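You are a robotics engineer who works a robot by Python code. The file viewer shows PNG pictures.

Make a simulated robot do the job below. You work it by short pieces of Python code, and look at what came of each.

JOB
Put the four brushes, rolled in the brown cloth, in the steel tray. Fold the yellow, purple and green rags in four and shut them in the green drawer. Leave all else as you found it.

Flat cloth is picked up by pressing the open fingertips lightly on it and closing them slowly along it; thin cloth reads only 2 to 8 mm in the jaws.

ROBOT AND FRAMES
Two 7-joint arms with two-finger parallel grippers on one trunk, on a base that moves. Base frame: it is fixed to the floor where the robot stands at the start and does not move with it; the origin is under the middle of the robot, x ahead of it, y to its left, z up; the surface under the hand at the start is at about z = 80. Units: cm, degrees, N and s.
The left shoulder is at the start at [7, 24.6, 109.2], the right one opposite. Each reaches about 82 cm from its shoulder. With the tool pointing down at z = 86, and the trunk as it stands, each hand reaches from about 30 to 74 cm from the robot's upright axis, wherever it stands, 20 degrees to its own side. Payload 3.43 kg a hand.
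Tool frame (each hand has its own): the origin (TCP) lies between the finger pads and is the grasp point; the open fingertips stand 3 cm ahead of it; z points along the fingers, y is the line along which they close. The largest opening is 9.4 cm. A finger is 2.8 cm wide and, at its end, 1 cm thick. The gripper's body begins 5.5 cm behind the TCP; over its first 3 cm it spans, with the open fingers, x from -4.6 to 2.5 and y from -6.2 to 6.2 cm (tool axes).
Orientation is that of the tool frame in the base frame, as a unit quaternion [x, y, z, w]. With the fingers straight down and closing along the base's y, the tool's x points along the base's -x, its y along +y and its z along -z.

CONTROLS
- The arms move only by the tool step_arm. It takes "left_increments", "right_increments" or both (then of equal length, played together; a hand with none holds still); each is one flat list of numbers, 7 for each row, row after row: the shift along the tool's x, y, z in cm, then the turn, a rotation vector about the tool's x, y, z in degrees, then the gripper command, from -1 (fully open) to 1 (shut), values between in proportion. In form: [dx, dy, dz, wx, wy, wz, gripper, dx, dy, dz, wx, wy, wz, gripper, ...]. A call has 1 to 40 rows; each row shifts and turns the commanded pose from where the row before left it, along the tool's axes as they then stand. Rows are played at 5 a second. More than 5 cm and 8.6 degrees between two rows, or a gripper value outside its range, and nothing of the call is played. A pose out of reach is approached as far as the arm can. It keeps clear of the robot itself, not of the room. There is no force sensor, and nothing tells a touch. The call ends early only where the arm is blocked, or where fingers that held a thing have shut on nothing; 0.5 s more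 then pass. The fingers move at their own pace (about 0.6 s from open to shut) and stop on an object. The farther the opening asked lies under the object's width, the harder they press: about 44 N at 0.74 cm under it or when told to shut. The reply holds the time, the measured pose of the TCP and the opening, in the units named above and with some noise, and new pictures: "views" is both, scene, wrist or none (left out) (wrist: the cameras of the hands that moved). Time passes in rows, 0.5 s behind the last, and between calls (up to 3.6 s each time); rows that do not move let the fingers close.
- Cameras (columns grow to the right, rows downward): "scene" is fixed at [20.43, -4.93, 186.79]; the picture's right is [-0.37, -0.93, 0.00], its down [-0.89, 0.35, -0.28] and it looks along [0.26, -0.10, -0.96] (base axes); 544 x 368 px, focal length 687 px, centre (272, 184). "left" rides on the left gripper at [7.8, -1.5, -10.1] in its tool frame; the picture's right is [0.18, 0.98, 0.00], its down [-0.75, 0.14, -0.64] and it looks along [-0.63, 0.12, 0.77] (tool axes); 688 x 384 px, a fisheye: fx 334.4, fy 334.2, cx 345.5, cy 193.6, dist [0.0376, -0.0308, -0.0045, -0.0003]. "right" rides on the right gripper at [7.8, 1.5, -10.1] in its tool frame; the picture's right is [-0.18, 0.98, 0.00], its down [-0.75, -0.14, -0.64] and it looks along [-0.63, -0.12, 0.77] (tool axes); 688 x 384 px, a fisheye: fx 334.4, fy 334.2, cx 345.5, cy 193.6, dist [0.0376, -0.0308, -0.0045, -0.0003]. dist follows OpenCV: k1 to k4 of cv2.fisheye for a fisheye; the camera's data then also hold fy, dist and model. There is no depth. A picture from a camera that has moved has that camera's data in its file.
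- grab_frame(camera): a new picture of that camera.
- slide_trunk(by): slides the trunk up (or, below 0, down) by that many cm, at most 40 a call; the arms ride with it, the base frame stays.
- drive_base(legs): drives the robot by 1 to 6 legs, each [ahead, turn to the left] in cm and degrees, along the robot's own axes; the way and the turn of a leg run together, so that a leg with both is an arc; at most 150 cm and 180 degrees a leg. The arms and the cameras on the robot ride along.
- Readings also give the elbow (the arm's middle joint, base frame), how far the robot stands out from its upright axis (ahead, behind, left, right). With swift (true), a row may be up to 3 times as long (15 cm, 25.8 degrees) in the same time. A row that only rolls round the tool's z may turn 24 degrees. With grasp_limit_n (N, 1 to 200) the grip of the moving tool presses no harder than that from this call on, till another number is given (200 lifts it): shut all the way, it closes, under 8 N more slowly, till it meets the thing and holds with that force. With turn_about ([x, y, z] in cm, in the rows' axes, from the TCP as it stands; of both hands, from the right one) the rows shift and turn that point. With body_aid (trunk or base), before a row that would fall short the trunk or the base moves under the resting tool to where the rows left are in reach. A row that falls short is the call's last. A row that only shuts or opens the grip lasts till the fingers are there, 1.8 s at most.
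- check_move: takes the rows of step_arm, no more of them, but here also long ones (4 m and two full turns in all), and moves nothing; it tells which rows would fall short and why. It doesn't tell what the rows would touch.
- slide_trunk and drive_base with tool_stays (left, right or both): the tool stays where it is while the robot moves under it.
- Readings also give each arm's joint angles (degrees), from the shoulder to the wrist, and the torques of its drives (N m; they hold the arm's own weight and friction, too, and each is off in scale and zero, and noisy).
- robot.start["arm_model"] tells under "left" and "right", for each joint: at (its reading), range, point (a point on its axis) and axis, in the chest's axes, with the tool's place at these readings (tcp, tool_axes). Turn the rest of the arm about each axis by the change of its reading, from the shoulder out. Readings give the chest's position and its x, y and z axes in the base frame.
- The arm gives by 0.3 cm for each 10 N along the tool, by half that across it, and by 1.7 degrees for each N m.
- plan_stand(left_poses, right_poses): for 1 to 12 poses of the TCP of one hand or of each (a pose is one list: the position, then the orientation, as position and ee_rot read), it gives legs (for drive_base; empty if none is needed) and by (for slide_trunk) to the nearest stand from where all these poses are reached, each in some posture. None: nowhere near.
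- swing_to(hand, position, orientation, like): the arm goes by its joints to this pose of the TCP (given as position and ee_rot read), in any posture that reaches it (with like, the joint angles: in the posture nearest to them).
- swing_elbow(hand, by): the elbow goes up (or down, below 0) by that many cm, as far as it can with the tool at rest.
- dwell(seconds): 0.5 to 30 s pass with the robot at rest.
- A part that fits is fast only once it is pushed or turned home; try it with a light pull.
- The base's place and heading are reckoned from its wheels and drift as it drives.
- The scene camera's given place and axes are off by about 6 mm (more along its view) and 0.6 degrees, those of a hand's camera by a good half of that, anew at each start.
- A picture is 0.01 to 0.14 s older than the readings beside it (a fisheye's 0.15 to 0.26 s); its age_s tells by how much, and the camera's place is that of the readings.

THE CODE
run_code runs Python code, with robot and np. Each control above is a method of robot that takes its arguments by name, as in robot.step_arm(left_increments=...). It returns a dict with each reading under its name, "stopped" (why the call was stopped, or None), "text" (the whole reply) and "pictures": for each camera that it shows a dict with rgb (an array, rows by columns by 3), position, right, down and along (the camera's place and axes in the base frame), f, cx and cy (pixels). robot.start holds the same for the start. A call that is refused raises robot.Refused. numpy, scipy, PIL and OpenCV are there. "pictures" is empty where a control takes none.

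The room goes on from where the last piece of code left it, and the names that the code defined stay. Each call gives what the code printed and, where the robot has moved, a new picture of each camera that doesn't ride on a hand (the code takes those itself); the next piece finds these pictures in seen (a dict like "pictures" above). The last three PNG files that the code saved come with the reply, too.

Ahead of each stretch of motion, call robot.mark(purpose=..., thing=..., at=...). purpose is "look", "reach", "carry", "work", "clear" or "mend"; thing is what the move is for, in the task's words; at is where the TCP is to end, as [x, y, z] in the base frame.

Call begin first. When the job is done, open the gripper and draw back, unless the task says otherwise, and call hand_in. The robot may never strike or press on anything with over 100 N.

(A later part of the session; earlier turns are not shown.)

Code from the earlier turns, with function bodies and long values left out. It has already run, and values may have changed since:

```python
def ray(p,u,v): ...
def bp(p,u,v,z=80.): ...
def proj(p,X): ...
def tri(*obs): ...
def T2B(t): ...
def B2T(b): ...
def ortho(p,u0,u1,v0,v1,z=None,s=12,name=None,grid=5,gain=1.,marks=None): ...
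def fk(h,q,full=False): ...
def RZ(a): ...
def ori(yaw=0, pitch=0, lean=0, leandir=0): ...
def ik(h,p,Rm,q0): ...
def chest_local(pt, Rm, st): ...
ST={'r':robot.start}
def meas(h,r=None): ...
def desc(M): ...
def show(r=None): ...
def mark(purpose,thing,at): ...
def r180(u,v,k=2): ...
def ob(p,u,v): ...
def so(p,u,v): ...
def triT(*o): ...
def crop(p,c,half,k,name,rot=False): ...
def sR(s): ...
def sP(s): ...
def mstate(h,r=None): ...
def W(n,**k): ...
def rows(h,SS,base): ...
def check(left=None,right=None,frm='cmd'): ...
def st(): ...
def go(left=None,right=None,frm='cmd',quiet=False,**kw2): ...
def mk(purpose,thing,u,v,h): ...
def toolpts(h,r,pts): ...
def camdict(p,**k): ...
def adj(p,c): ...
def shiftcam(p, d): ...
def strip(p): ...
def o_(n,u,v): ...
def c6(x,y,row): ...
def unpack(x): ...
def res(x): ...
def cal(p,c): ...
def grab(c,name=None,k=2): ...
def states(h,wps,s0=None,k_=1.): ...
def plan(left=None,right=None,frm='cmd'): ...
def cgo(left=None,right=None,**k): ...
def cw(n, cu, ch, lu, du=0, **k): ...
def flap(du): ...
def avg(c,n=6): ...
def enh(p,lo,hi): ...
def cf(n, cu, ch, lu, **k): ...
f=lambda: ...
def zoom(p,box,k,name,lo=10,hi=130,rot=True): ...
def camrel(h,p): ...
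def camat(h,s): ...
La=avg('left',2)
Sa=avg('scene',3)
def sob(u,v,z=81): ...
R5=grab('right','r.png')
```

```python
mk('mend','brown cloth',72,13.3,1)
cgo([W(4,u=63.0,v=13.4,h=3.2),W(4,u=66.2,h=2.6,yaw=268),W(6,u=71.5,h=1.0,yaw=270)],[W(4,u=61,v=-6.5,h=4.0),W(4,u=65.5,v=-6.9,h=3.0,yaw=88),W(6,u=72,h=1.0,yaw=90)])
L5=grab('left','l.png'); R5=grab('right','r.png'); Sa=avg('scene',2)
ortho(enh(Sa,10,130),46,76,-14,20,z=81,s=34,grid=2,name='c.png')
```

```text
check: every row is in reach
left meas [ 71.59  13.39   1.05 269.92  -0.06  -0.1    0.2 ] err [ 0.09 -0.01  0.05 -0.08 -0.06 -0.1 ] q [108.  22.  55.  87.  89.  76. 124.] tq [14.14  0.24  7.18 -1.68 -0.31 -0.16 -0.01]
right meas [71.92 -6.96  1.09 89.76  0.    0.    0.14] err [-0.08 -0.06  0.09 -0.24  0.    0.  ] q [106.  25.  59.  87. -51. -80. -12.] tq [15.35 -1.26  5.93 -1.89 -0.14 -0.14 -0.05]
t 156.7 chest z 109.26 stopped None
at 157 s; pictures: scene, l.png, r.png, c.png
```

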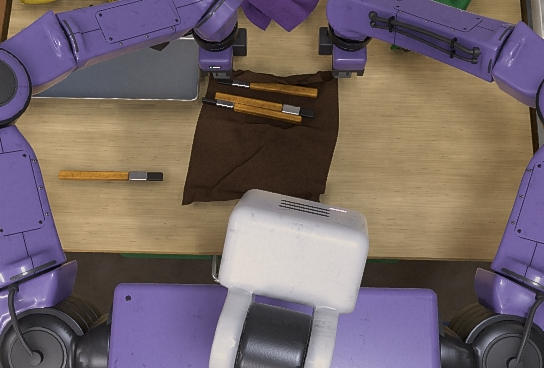

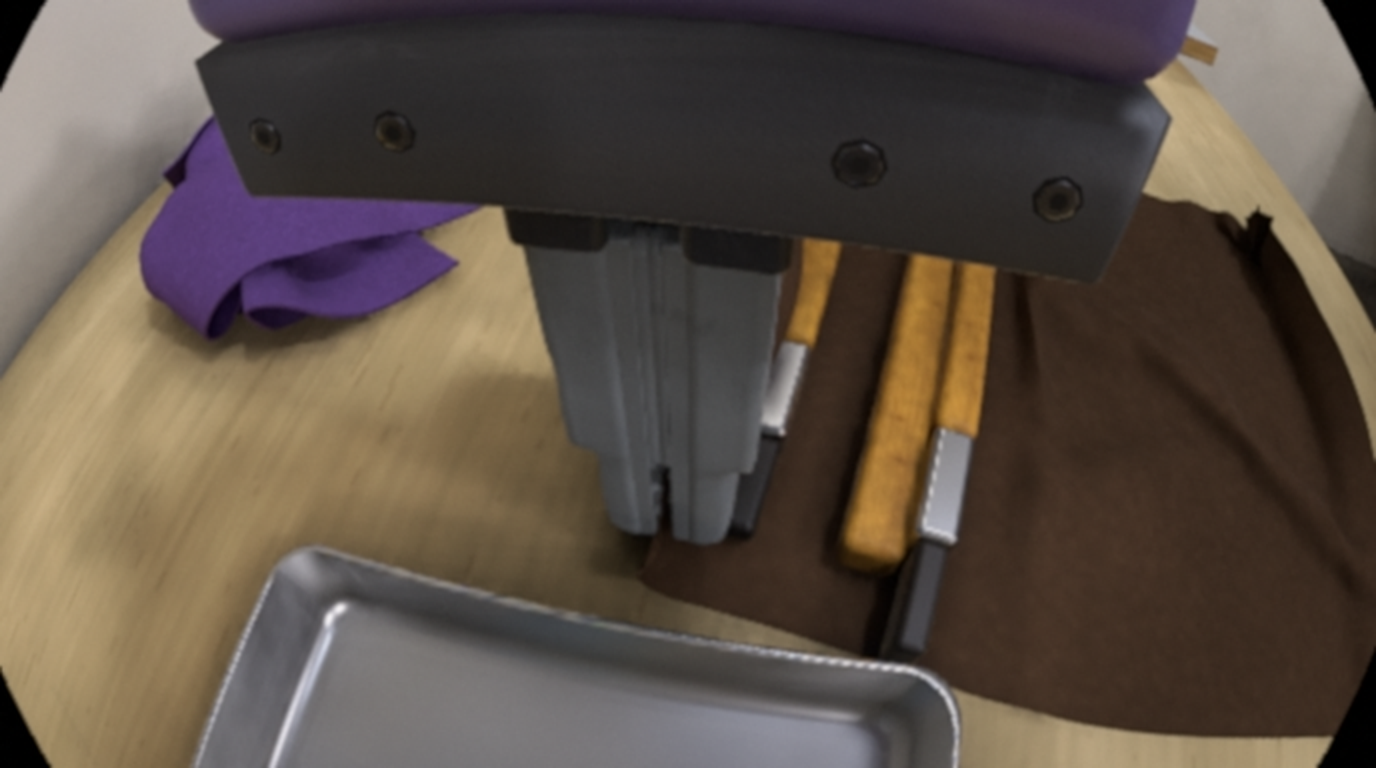

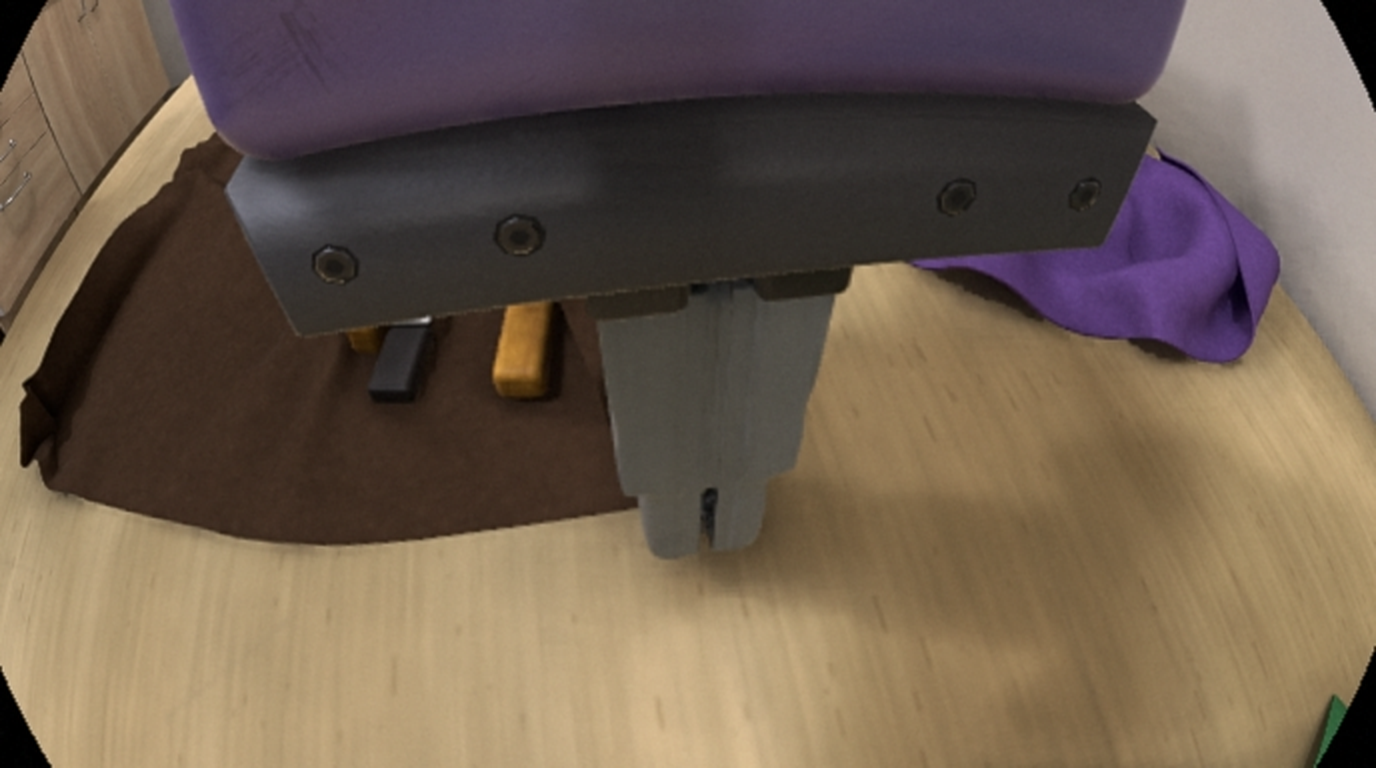

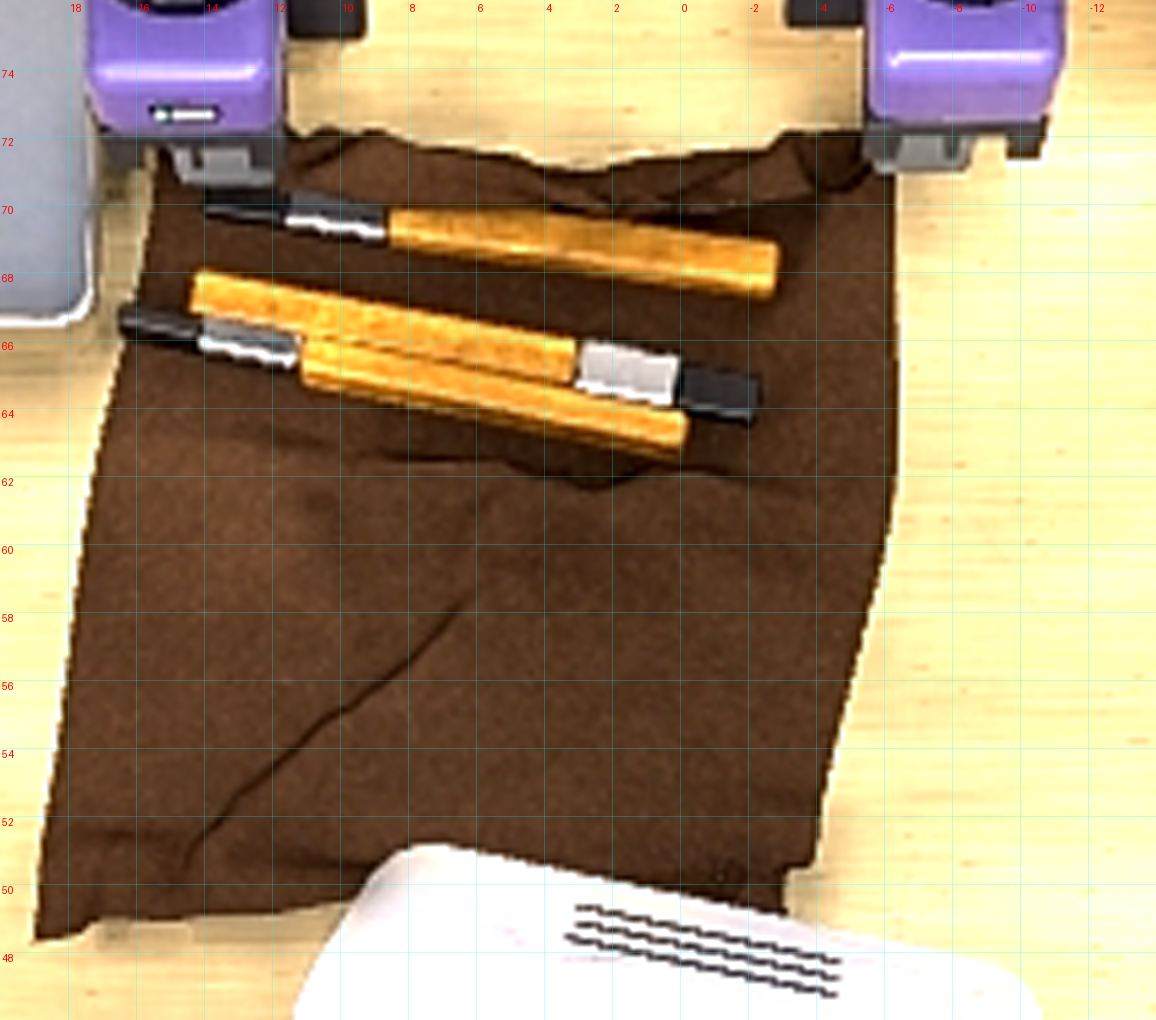

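```python
mk('mend','brown cloth',74,13,7)
go([W(3,u=73.5,v=12.8,h=1.2),W(3,u=74.8,w=3.0),W(2,u=76,h=3.0),W(4,u=74,h=7)],[W(3,u=73,v=-7.4,h=1.2),W(3,u=74.3,w=3.0),W(2,u=75.5,h=3.0),W(4,u=73,v=-10,h=7)])
L5=grab('left','l.png'); R5=grab('right','r.png'); Sa=avg('scene',3)
ortho(enh(Sa,10,130),46,80,-14,22,z=81,s=30,grid=2,name='c.png')
```

```text
left meas [ 74.15  12.8    6.97 270.17  -0.1    0.06   2.96] err [ 0.15 -0.   -0.03  0.17 -0.1   0.06] q [112.  20.  58.  80.  92.  85. 116.] tq [15.51  1.52  7.51 -2.11 -0.09  0.06 -0.02]
right meas [ 72.92 -10.03   7.06  89.92   0.     0.     2.98] err [-0.08 -0.03  0.06 -0.08  0.    0.  ] q [111.  30.  61.  87. -45. -88. -14.] tq [15.04 -0.67  6.27 -1.73  0.07 -0.23  0.05]
t 159.7 chest z 109.21 stopped None
at 160 s; pictures: scene, l.png, r.png, c.png
```

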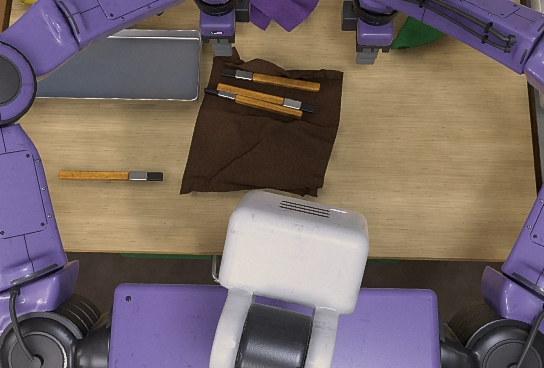

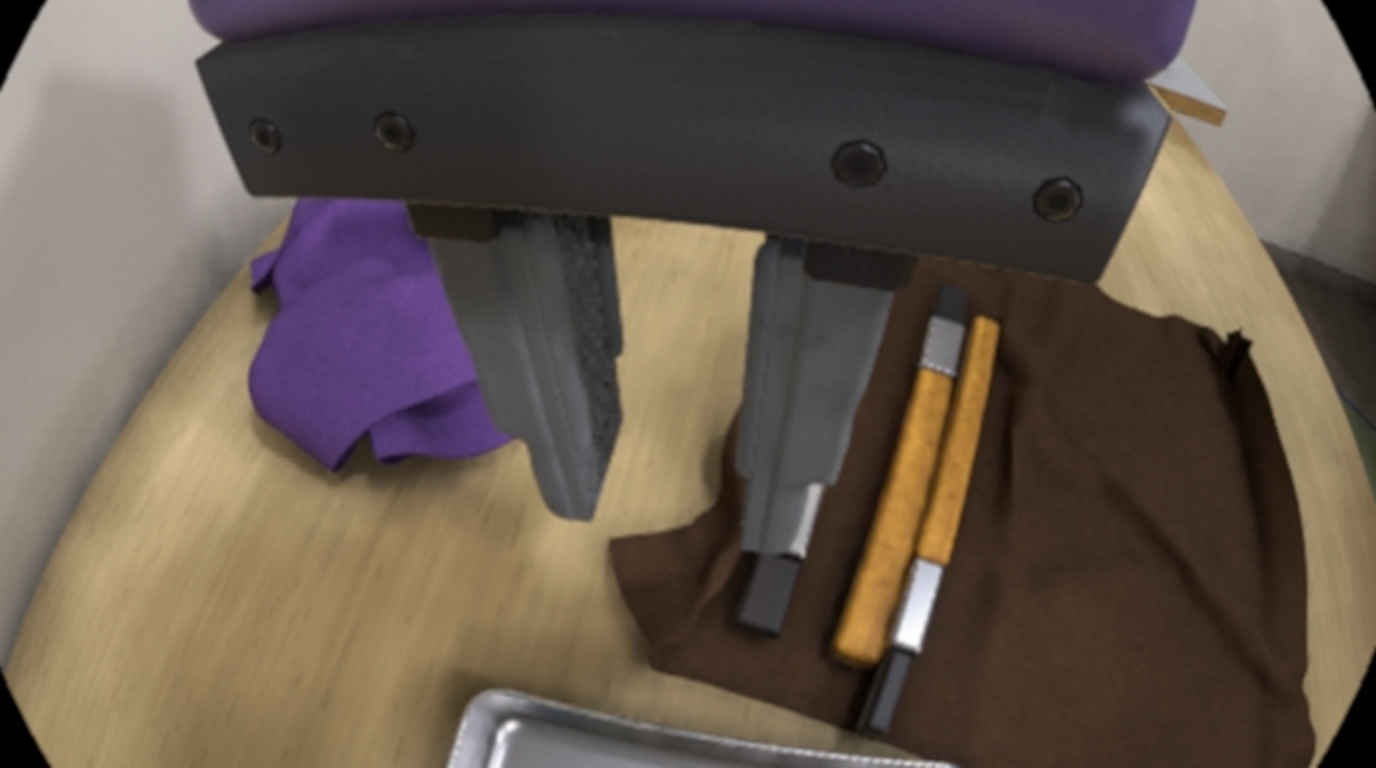

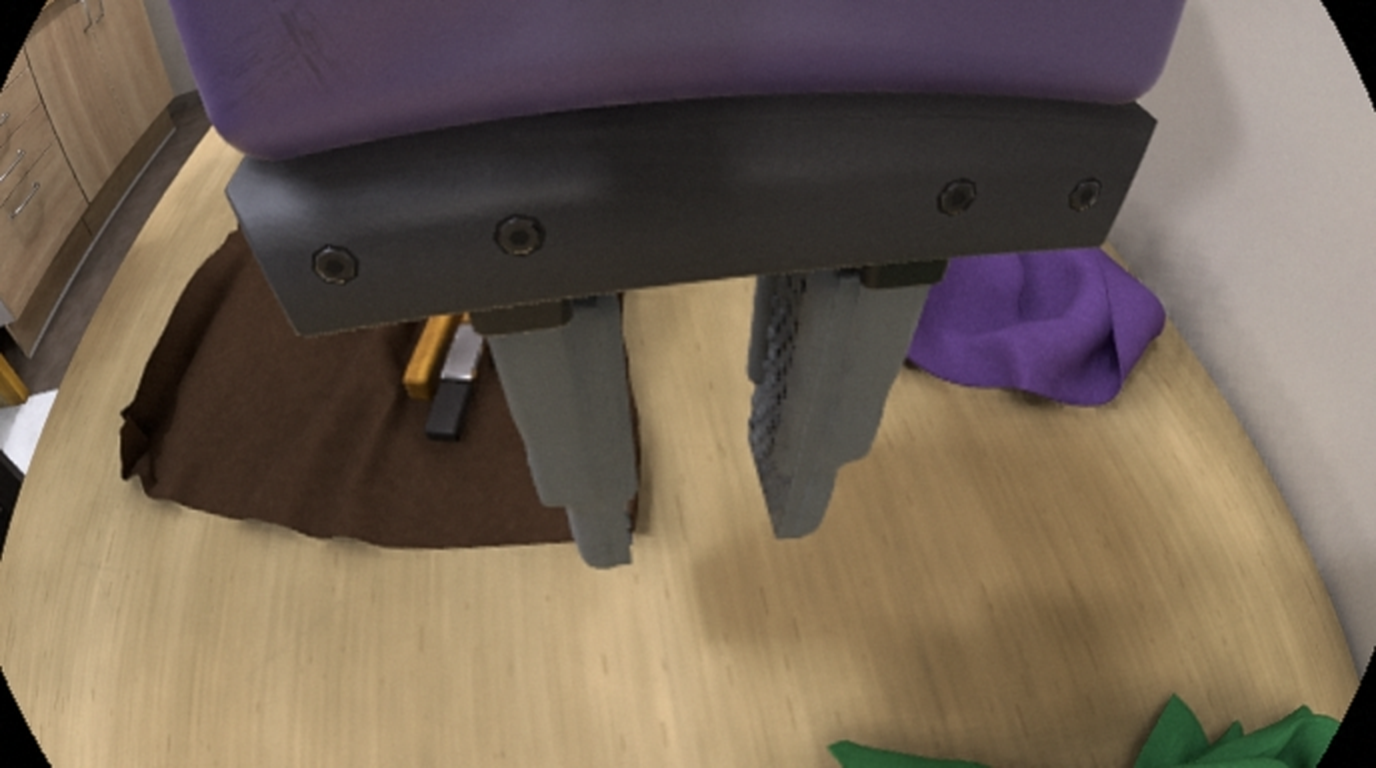

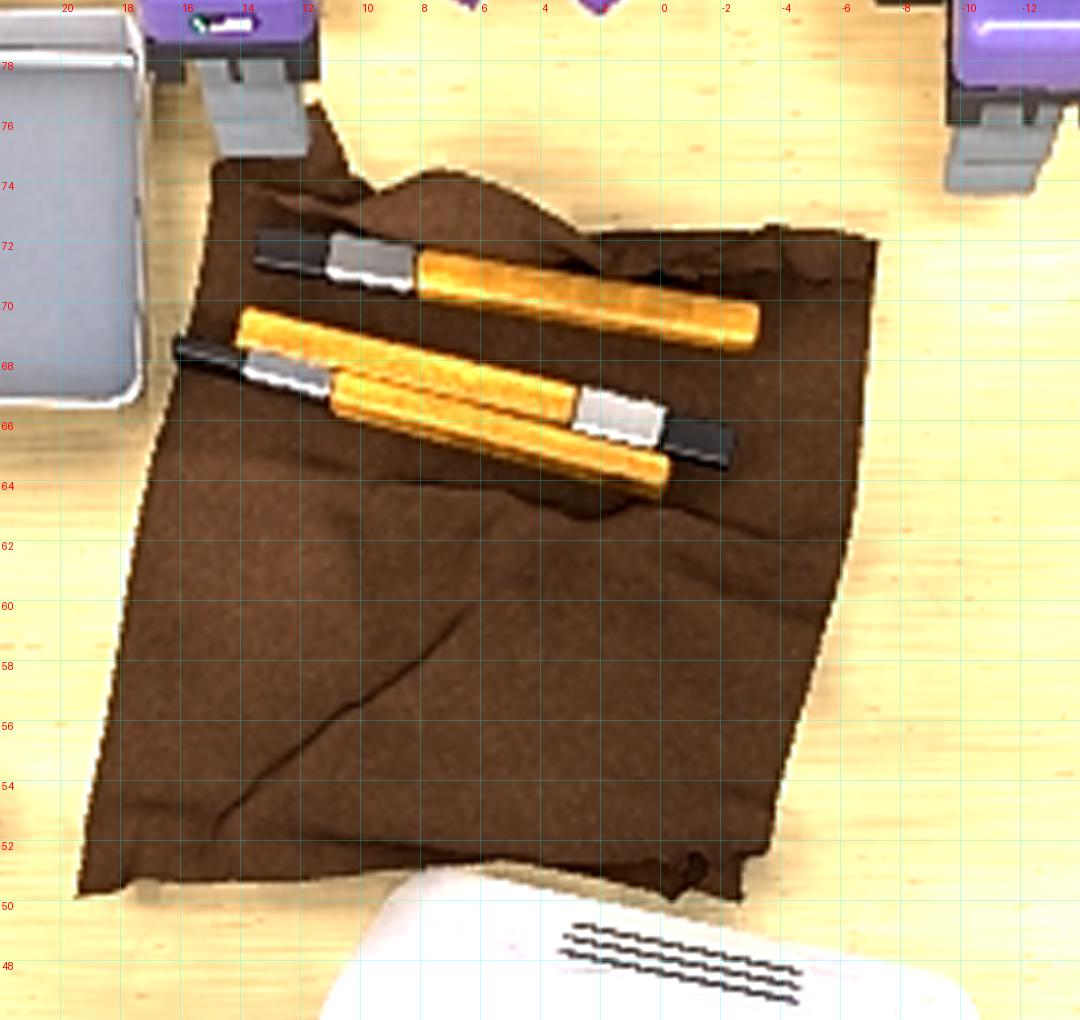

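```python
for n,px,z in[('M end',(858,650),81.25),('M head',(955,288),81.25),('N head',(882,728),81.4),('N end',(988,321),81.55),('F head',(760,627),81.15)]: print(n,B2T(bp(*ob(L5,*px),z)))
ortho(enh(L5,10,170),48,80,-12,22,z=81.25,s=32,grid=2,name='c.png')
```

```text
M end [68.75 14.08 81.25]
M head [64.94 -1.98 81.25]
N head [67.93 16.3  81.4 ]
N end [63.79  0.12 81.55]
F head [71.59 13.75 81.15]
at 160 s; pictures: c.png
```

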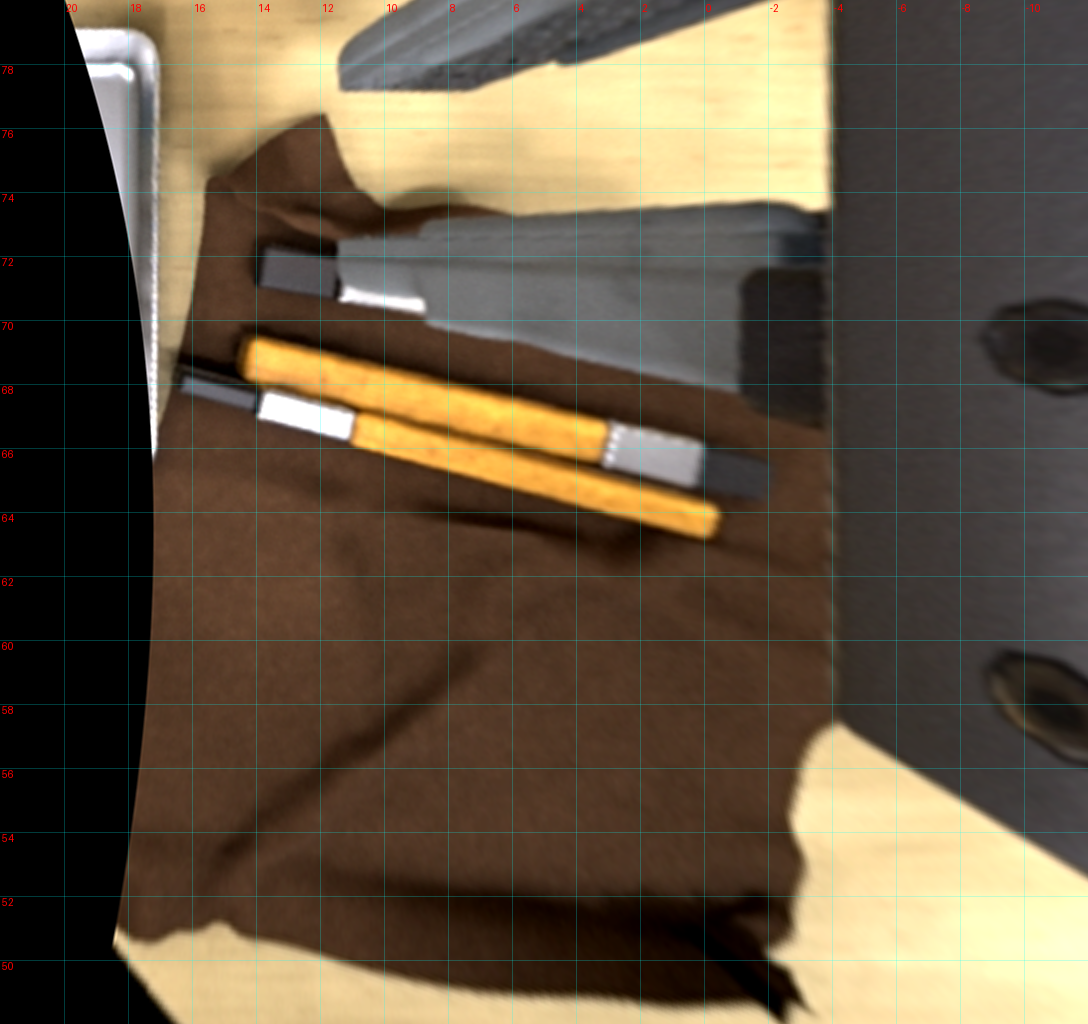

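```python
mk('mend','brushes',66.5,7.85,0.55)
cgo([W(6,u=66.45,v=7.85,h=3.2,yaw=256.2,w=3.6),W(4,h=0.55)],quiet=True)
go([W(3,w=0),W(2)],grasp_limit_n=12)
assert 2.0<ST['r']['left_width']<3.0
mk('mend','brushes',64.3,5.2,0.7)
cgo([W(2,h=1.6,du=-0.2),W(4,u=64.3,v=5.3,h=1.6,yaw=260),W(2,u=64.2,v=5.2,h=0.75)])
L5=grab('left','l.png')
```

```text
check: every row is in reach
left meas [ 66.54   7.84   0.53 256.35  -0.1    0.24   2.44] err [ 0.09 -0.01 -0.02  0.15 -0.1   0.24] q [109.  17.  57.  94.  88.  74. 123.] tq [13.74  1.86  7.48 -1.24 -0.14 -0.04 -0.03]
right meas [ 72.92 -10.03   7.07  89.92   0.     0.     2.98] err [-0.08 -0.03  0.07 -0.08  0.    0.  ] q [111.  30.  62.  87. -45. -88. -14.] tq [15.3  -0.96  6.02 -1.87 -0.03 -0.21 -0.01]
t 173.2 chest z 109.24 stopped None
check: every row is in reach
left meas [ 64.4    5.21   0.81 259.99   0.05   0.25   2.44] err [ 0.2   0.01  0.06 -0.01  0.05  0.25] q [109.  14.  58.  96.  87.  74. 132.] tq [13.11  1.54  7.51 -1.73 -0.26 -0.12  0.02]
right meas [ 72.92 -10.04   7.07  89.92   0.     0.     2.98] err [-0.08 -0.04  0.07 -0.08  0.    0.  ] q [111.  30.  62.  87. -45. -88. -14.] tq [15.43 -1.04  6.04 -1.95 -0.02 -0.23 -0.01]
t 175.6 chest z 109.24 stopped None
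at 176 s; pictures: scene, l.png
```

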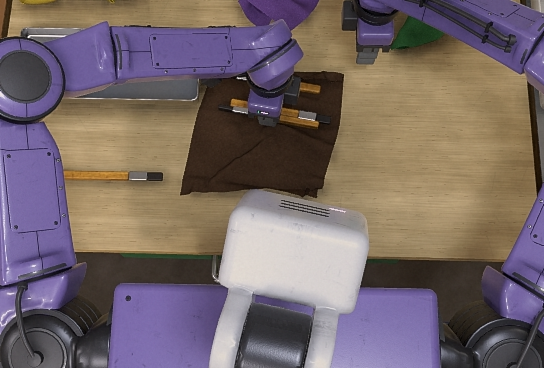

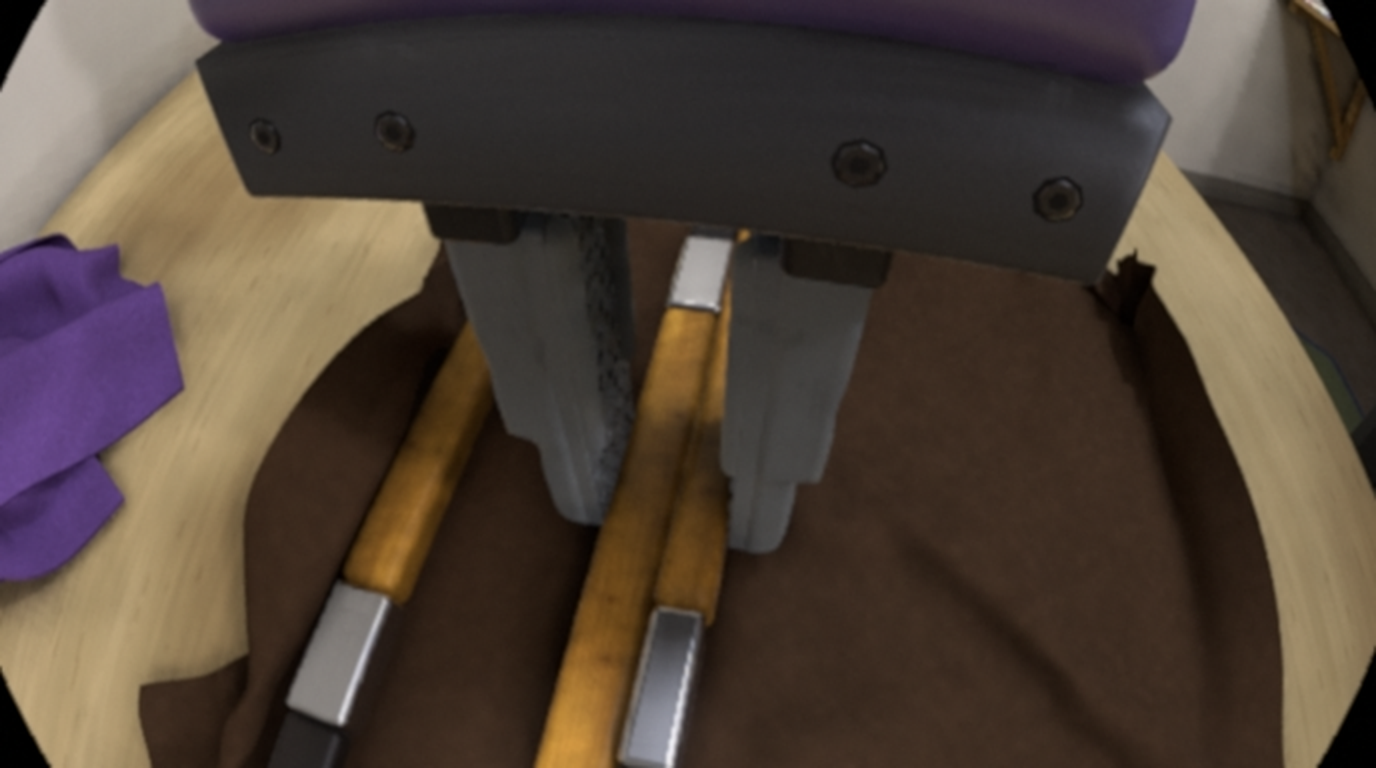

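```python
S7=grab('scene'); a,b=[B2T(bp(S7,*q,81.05)) for q in[(163,177),(59,175.5)]]; print(a,b,(a+b)/2)
mk('mend','brushes',53,31,0.3)
go([W(2,w=3.4)],quiet=True)
cgo([W(3,h=4,v=6),W(8,u=53.2,v=30,h=3.5,yaw=270),W(3,u=53.05,v=31,h=1.2),W(2,h=0.28)],[W(5),W(8,u=62.6,v=-8.2,h=3.0,yaw=80,w=0.3)])
L5=grab('left','l.png'); R5=grab('right','r.png'); Sa=avg('scene',2)
ortho(enh(R5,10,170),56,76,-10,16,z=81.2,s=44,grid=1,name='c.png')
```

```text
[52.91 22.22 81.05] [52.95 39.19 81.05] [52.93 30.7  81.05]
check: every row is in reach
left meas [ 53.16  31.     0.32 270.33   0.13   0.19   3.44] err [ 0.11 -0.    0.04  0.33  0.13  0.19] q [138.  71.  25. 136.  64.  80. 125.] tq [ 7.13 -7.09  6.29  0.26 -0.21 -0.14 -0.02]
right meas [62.56 -8.24  3.1  79.99  0.09 -0.07  0.41] err [-0.04 -0.04  0.1  -0.01  0.09 -0.07] q [116.  35.  55. 112. -55. -77.   9.] tq [13.08 -1.69  5.79 -1.57  0.01 -0.25 -0.03]
t 189.4 chest z 109.24 stopped None
at 189 s; pictures: scene, l.png, r.png, c.png
```

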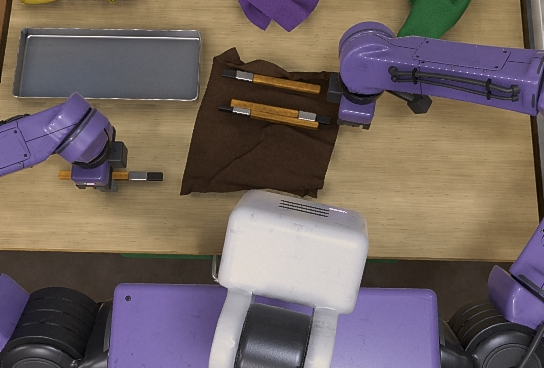

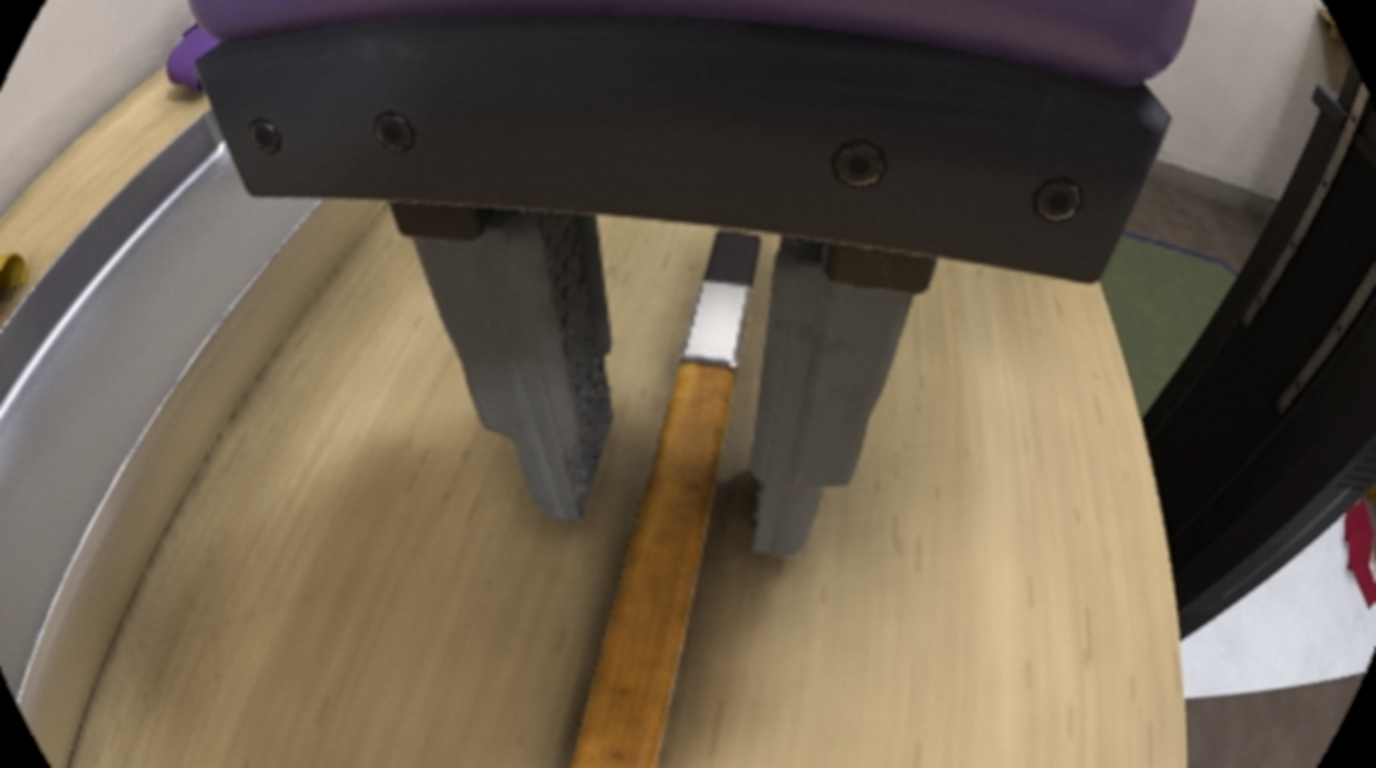

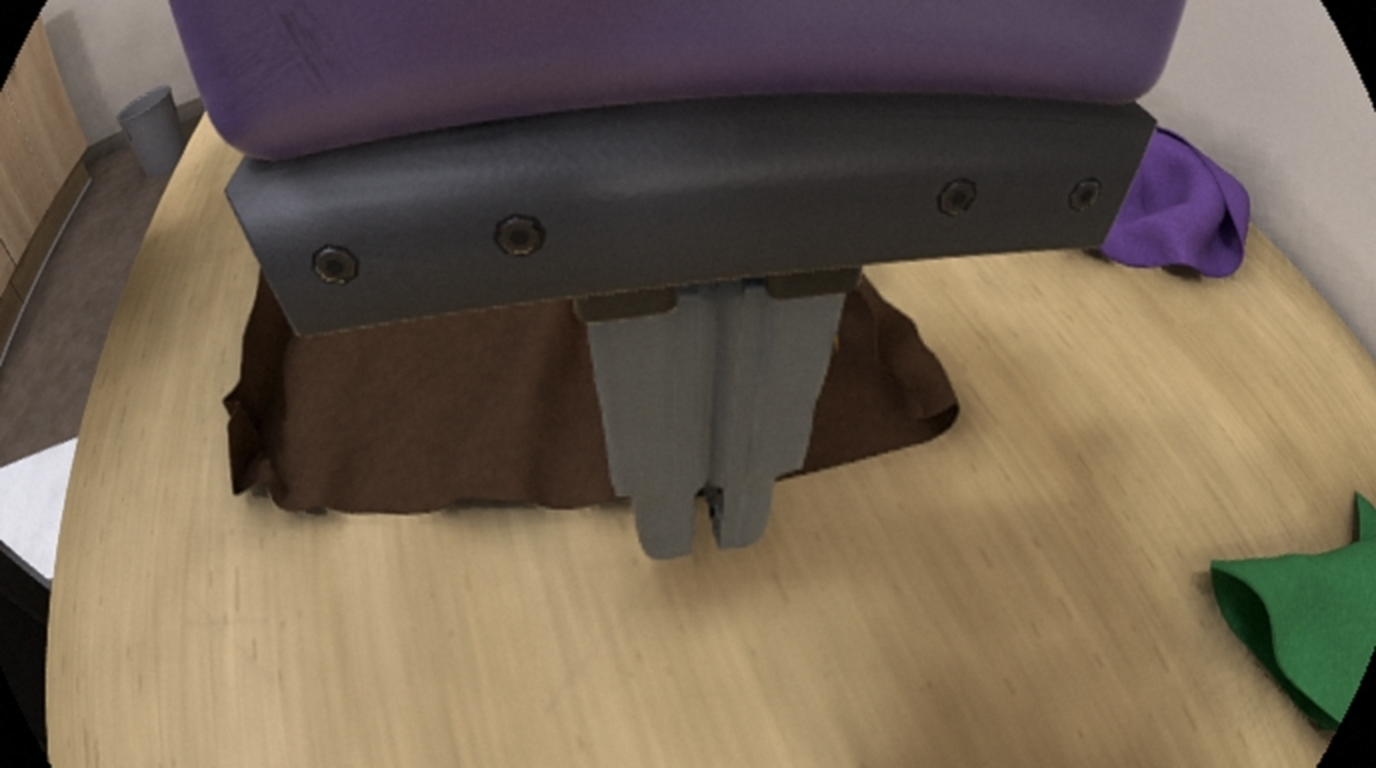

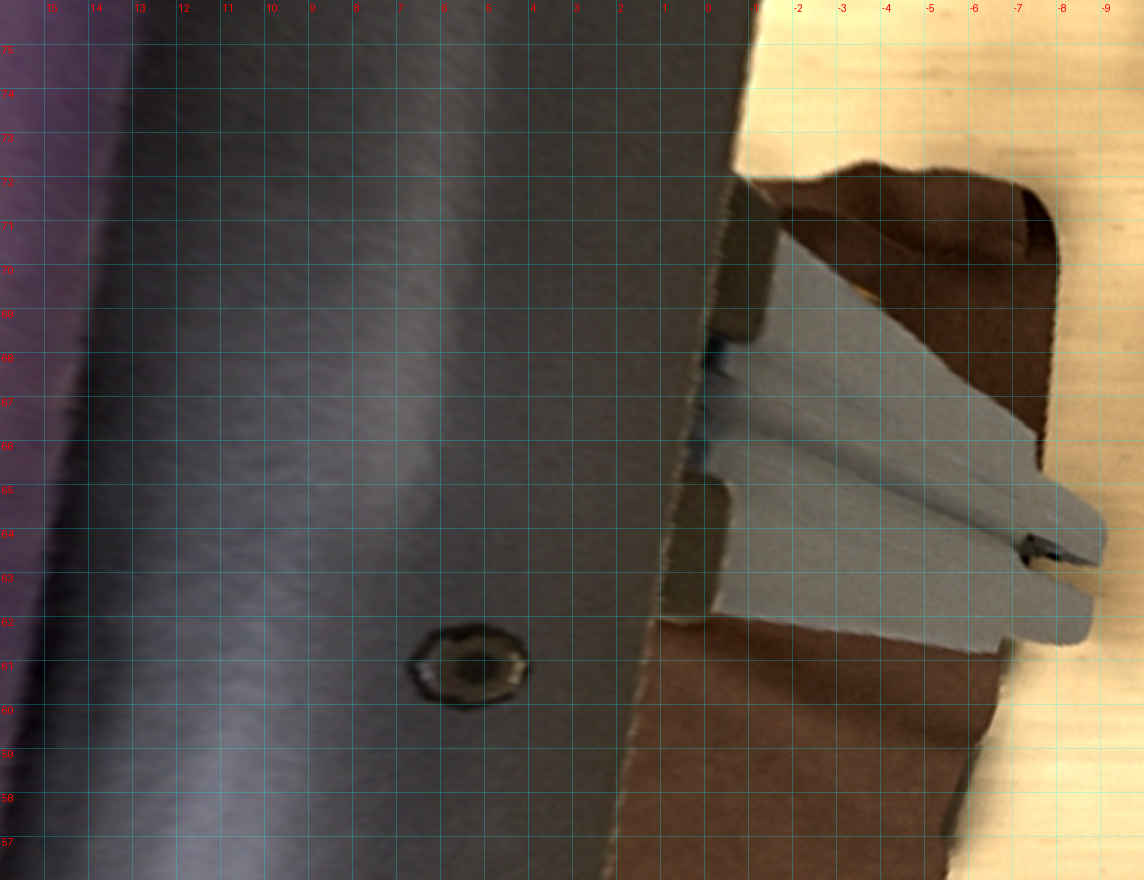

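```python
Sa=avg('scene',4); ortho(enh(Sa,10,190),58,78,-10,20,z=81.25,s=42,grid=1,name='c.png')
```

```text
at 189 s; pictures: c.png
```

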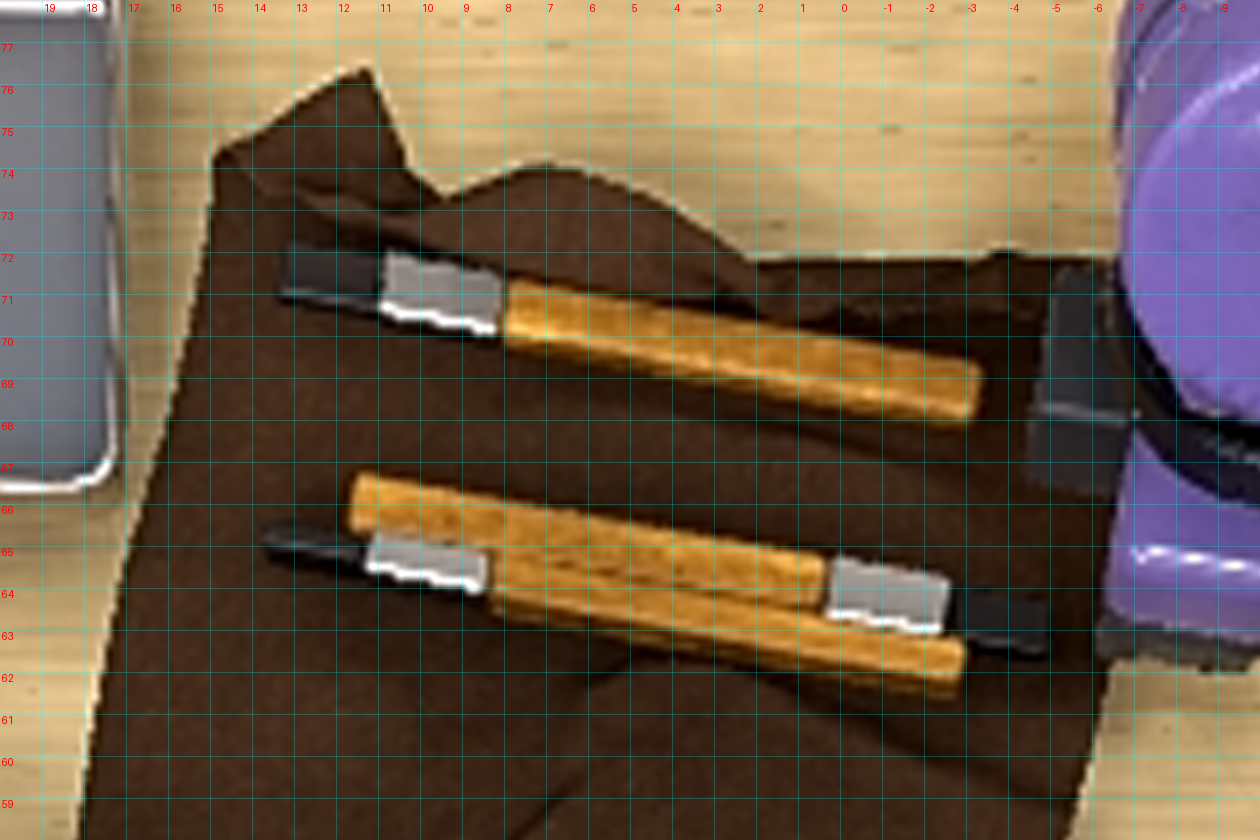

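```python
mk('mend','brushes',63.1,-4.55,0.55)
cgo([W(3,w=0)],[W(3,u=62.7,v=-7.0,h=0.6),W(5,u=63.1,v=-4.55,h=0.55)],grasp_limit_n=20,quiet=True)
mk('mend','brushes',69.1,-1.7,0.7)
cgo(None,[W(2,v=-5.0,h=2.2),W(4,u=68.7,v=-1.9,h=2.8,yaw=80.6,w=2.2),W(3,u=69.1,v=-1.7,h=0.72)],quiet=True)
R5=grab('right','r0.png')
go(None,[W(1,w=0)])
R5=grab('right','r.png'); Sa=avg('scene',2); ortho(enh(Sa,10,190),58,78,-10,20,z=81.25,s=42,grid=1,name='c.png')
```

```text
check: every row is in reach
check: every row is in reach
left meas [ 53.21  31.01   0.27 270.33   0.13   0.19   1.3 ] err [ 0.16  0.01 -0.01  0.33  0.13  0.19] q [138.  71.  25. 136.  64.  80. 125.] tq [ 7.21 -6.3   6.44  0.16 -0.15 -0.02 -0.02]
right meas [69.05 -1.74  0.82 80.5   0.09 -0.07  1.31] err [-0.05 -0.04  0.1  -0.1   0.09 -0.07] q [106.  19.  59.  89. -51. -78.   4.] tq [15.   -0.71  6.   -1.77  0.   -0.19 -0.04]
t 194.9 chest z 109.2 stopped None
at 195 s; pictures: scene, r0.png, r.png, c.png
```

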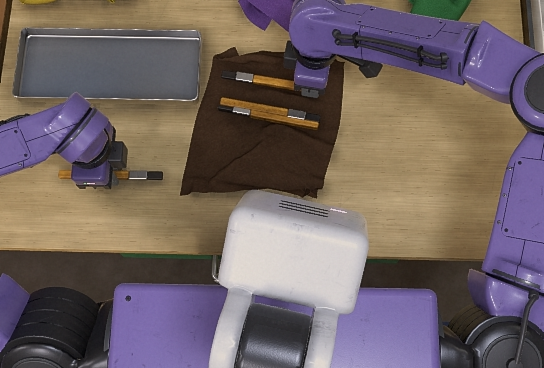

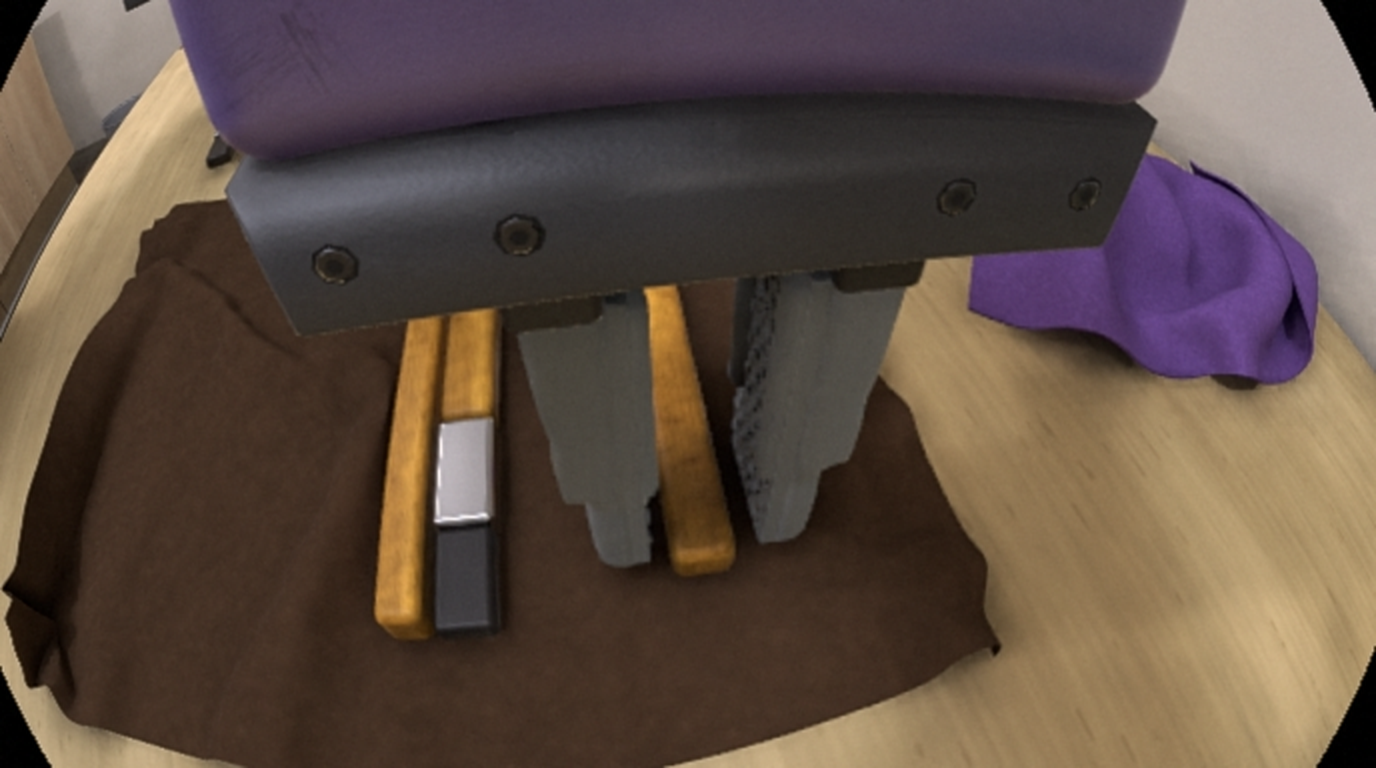

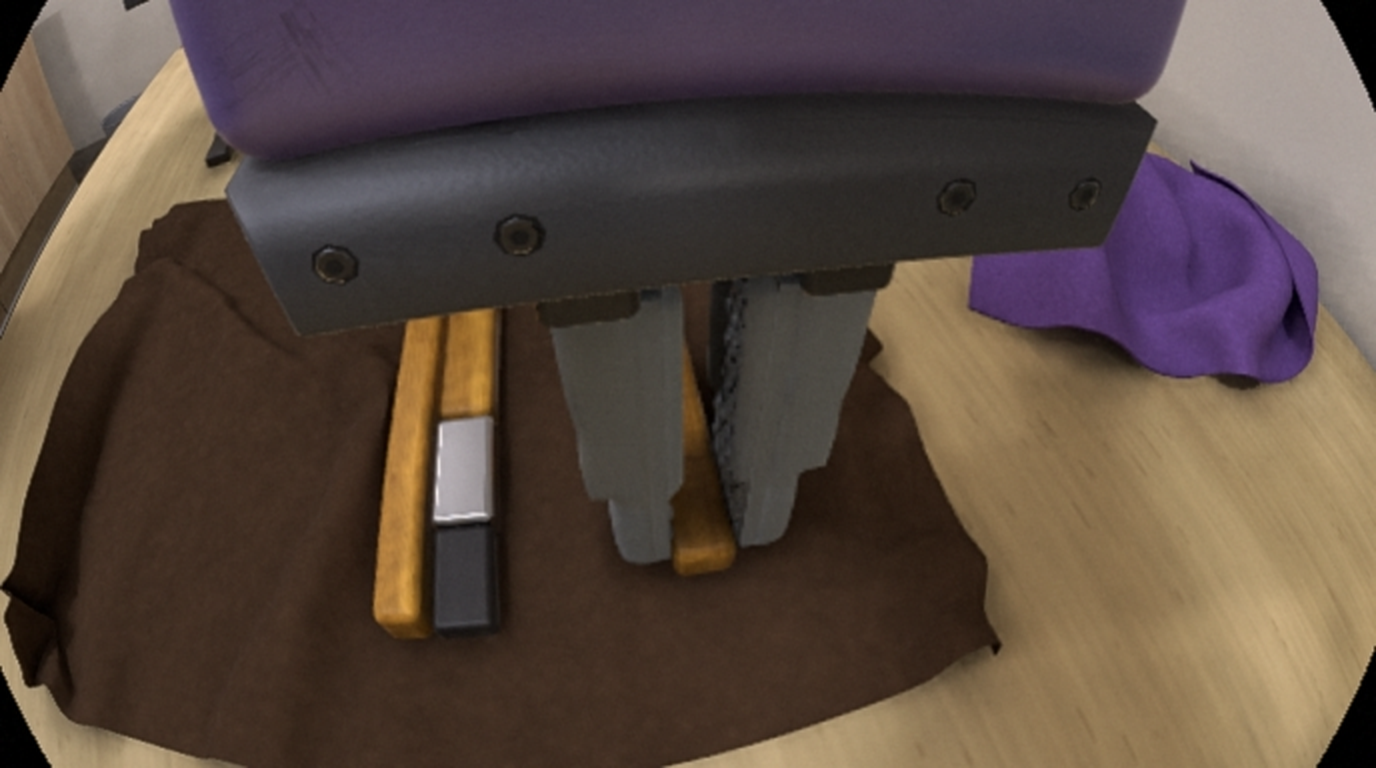

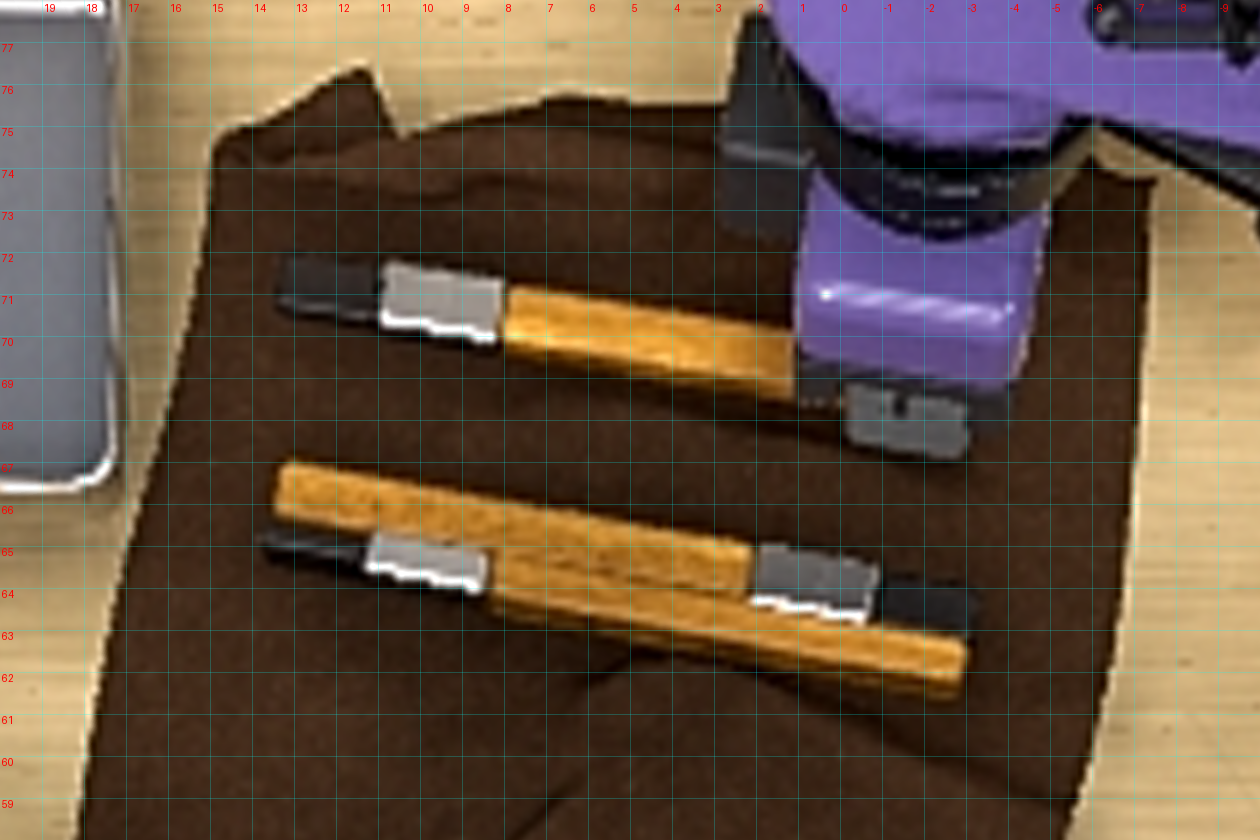

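```python
mk('mend','brushes',65.35,-1.9,1.4)
cgo(None,[W(2,h=1.7,du=-0.3),W(4,u=65.35,v=-1.9,h=1.45,yaw=80.1)],quiet=True)
go(None,[W(2,w=2.2)],quiet=True)
mk('mend','brushes',65.6,5.3,3)
cgo([W(4,v=30,h=3.8),W(4,u=56,v=22,h=4.5,yaw=267),W(8,u=65.55,v=5.3,h=3.2,yaw=260)],[W(2,h=3.6),W(14,u=72,v=-13,h=5,yaw=168,w=2.8)])
L5=grab('left','l.png'); R5=grab('right','r.png'); Sa=avg('scene',2); ortho(enh(Sa,10,190),58,78,-10,20,z=81.25,s=42,grid=1,name='c.png')
```

```text
check: every row is in reach
check: every row is in reach
left meas [ 65.69   5.29   3.16 259.99  -0.14  -0.18   1.3 ] err [ 0.14 -0.01 -0.04 -0.01 -0.14 -0.18] q [111.  15.  60.  94.  89.  77. 127.] tq [13.38  1.67  7.81 -1.86 -0.18 -0.12 -0.05]
right meas [ 71.93 -13.07   5.04 167.85   0.     0.     2.83] err [-0.07 -0.07  0.04 -0.15  0.    0.  ] q [100.  39.  73.  92. -54. -95. -88.] tq [15.04 -0.84  6.65 -0.51 -0.07 -0.18 -0.06]
t 201.6 chest z 109.27 stopped None
at 202 s; pictures: scene, l.png, r.png, c.png
```

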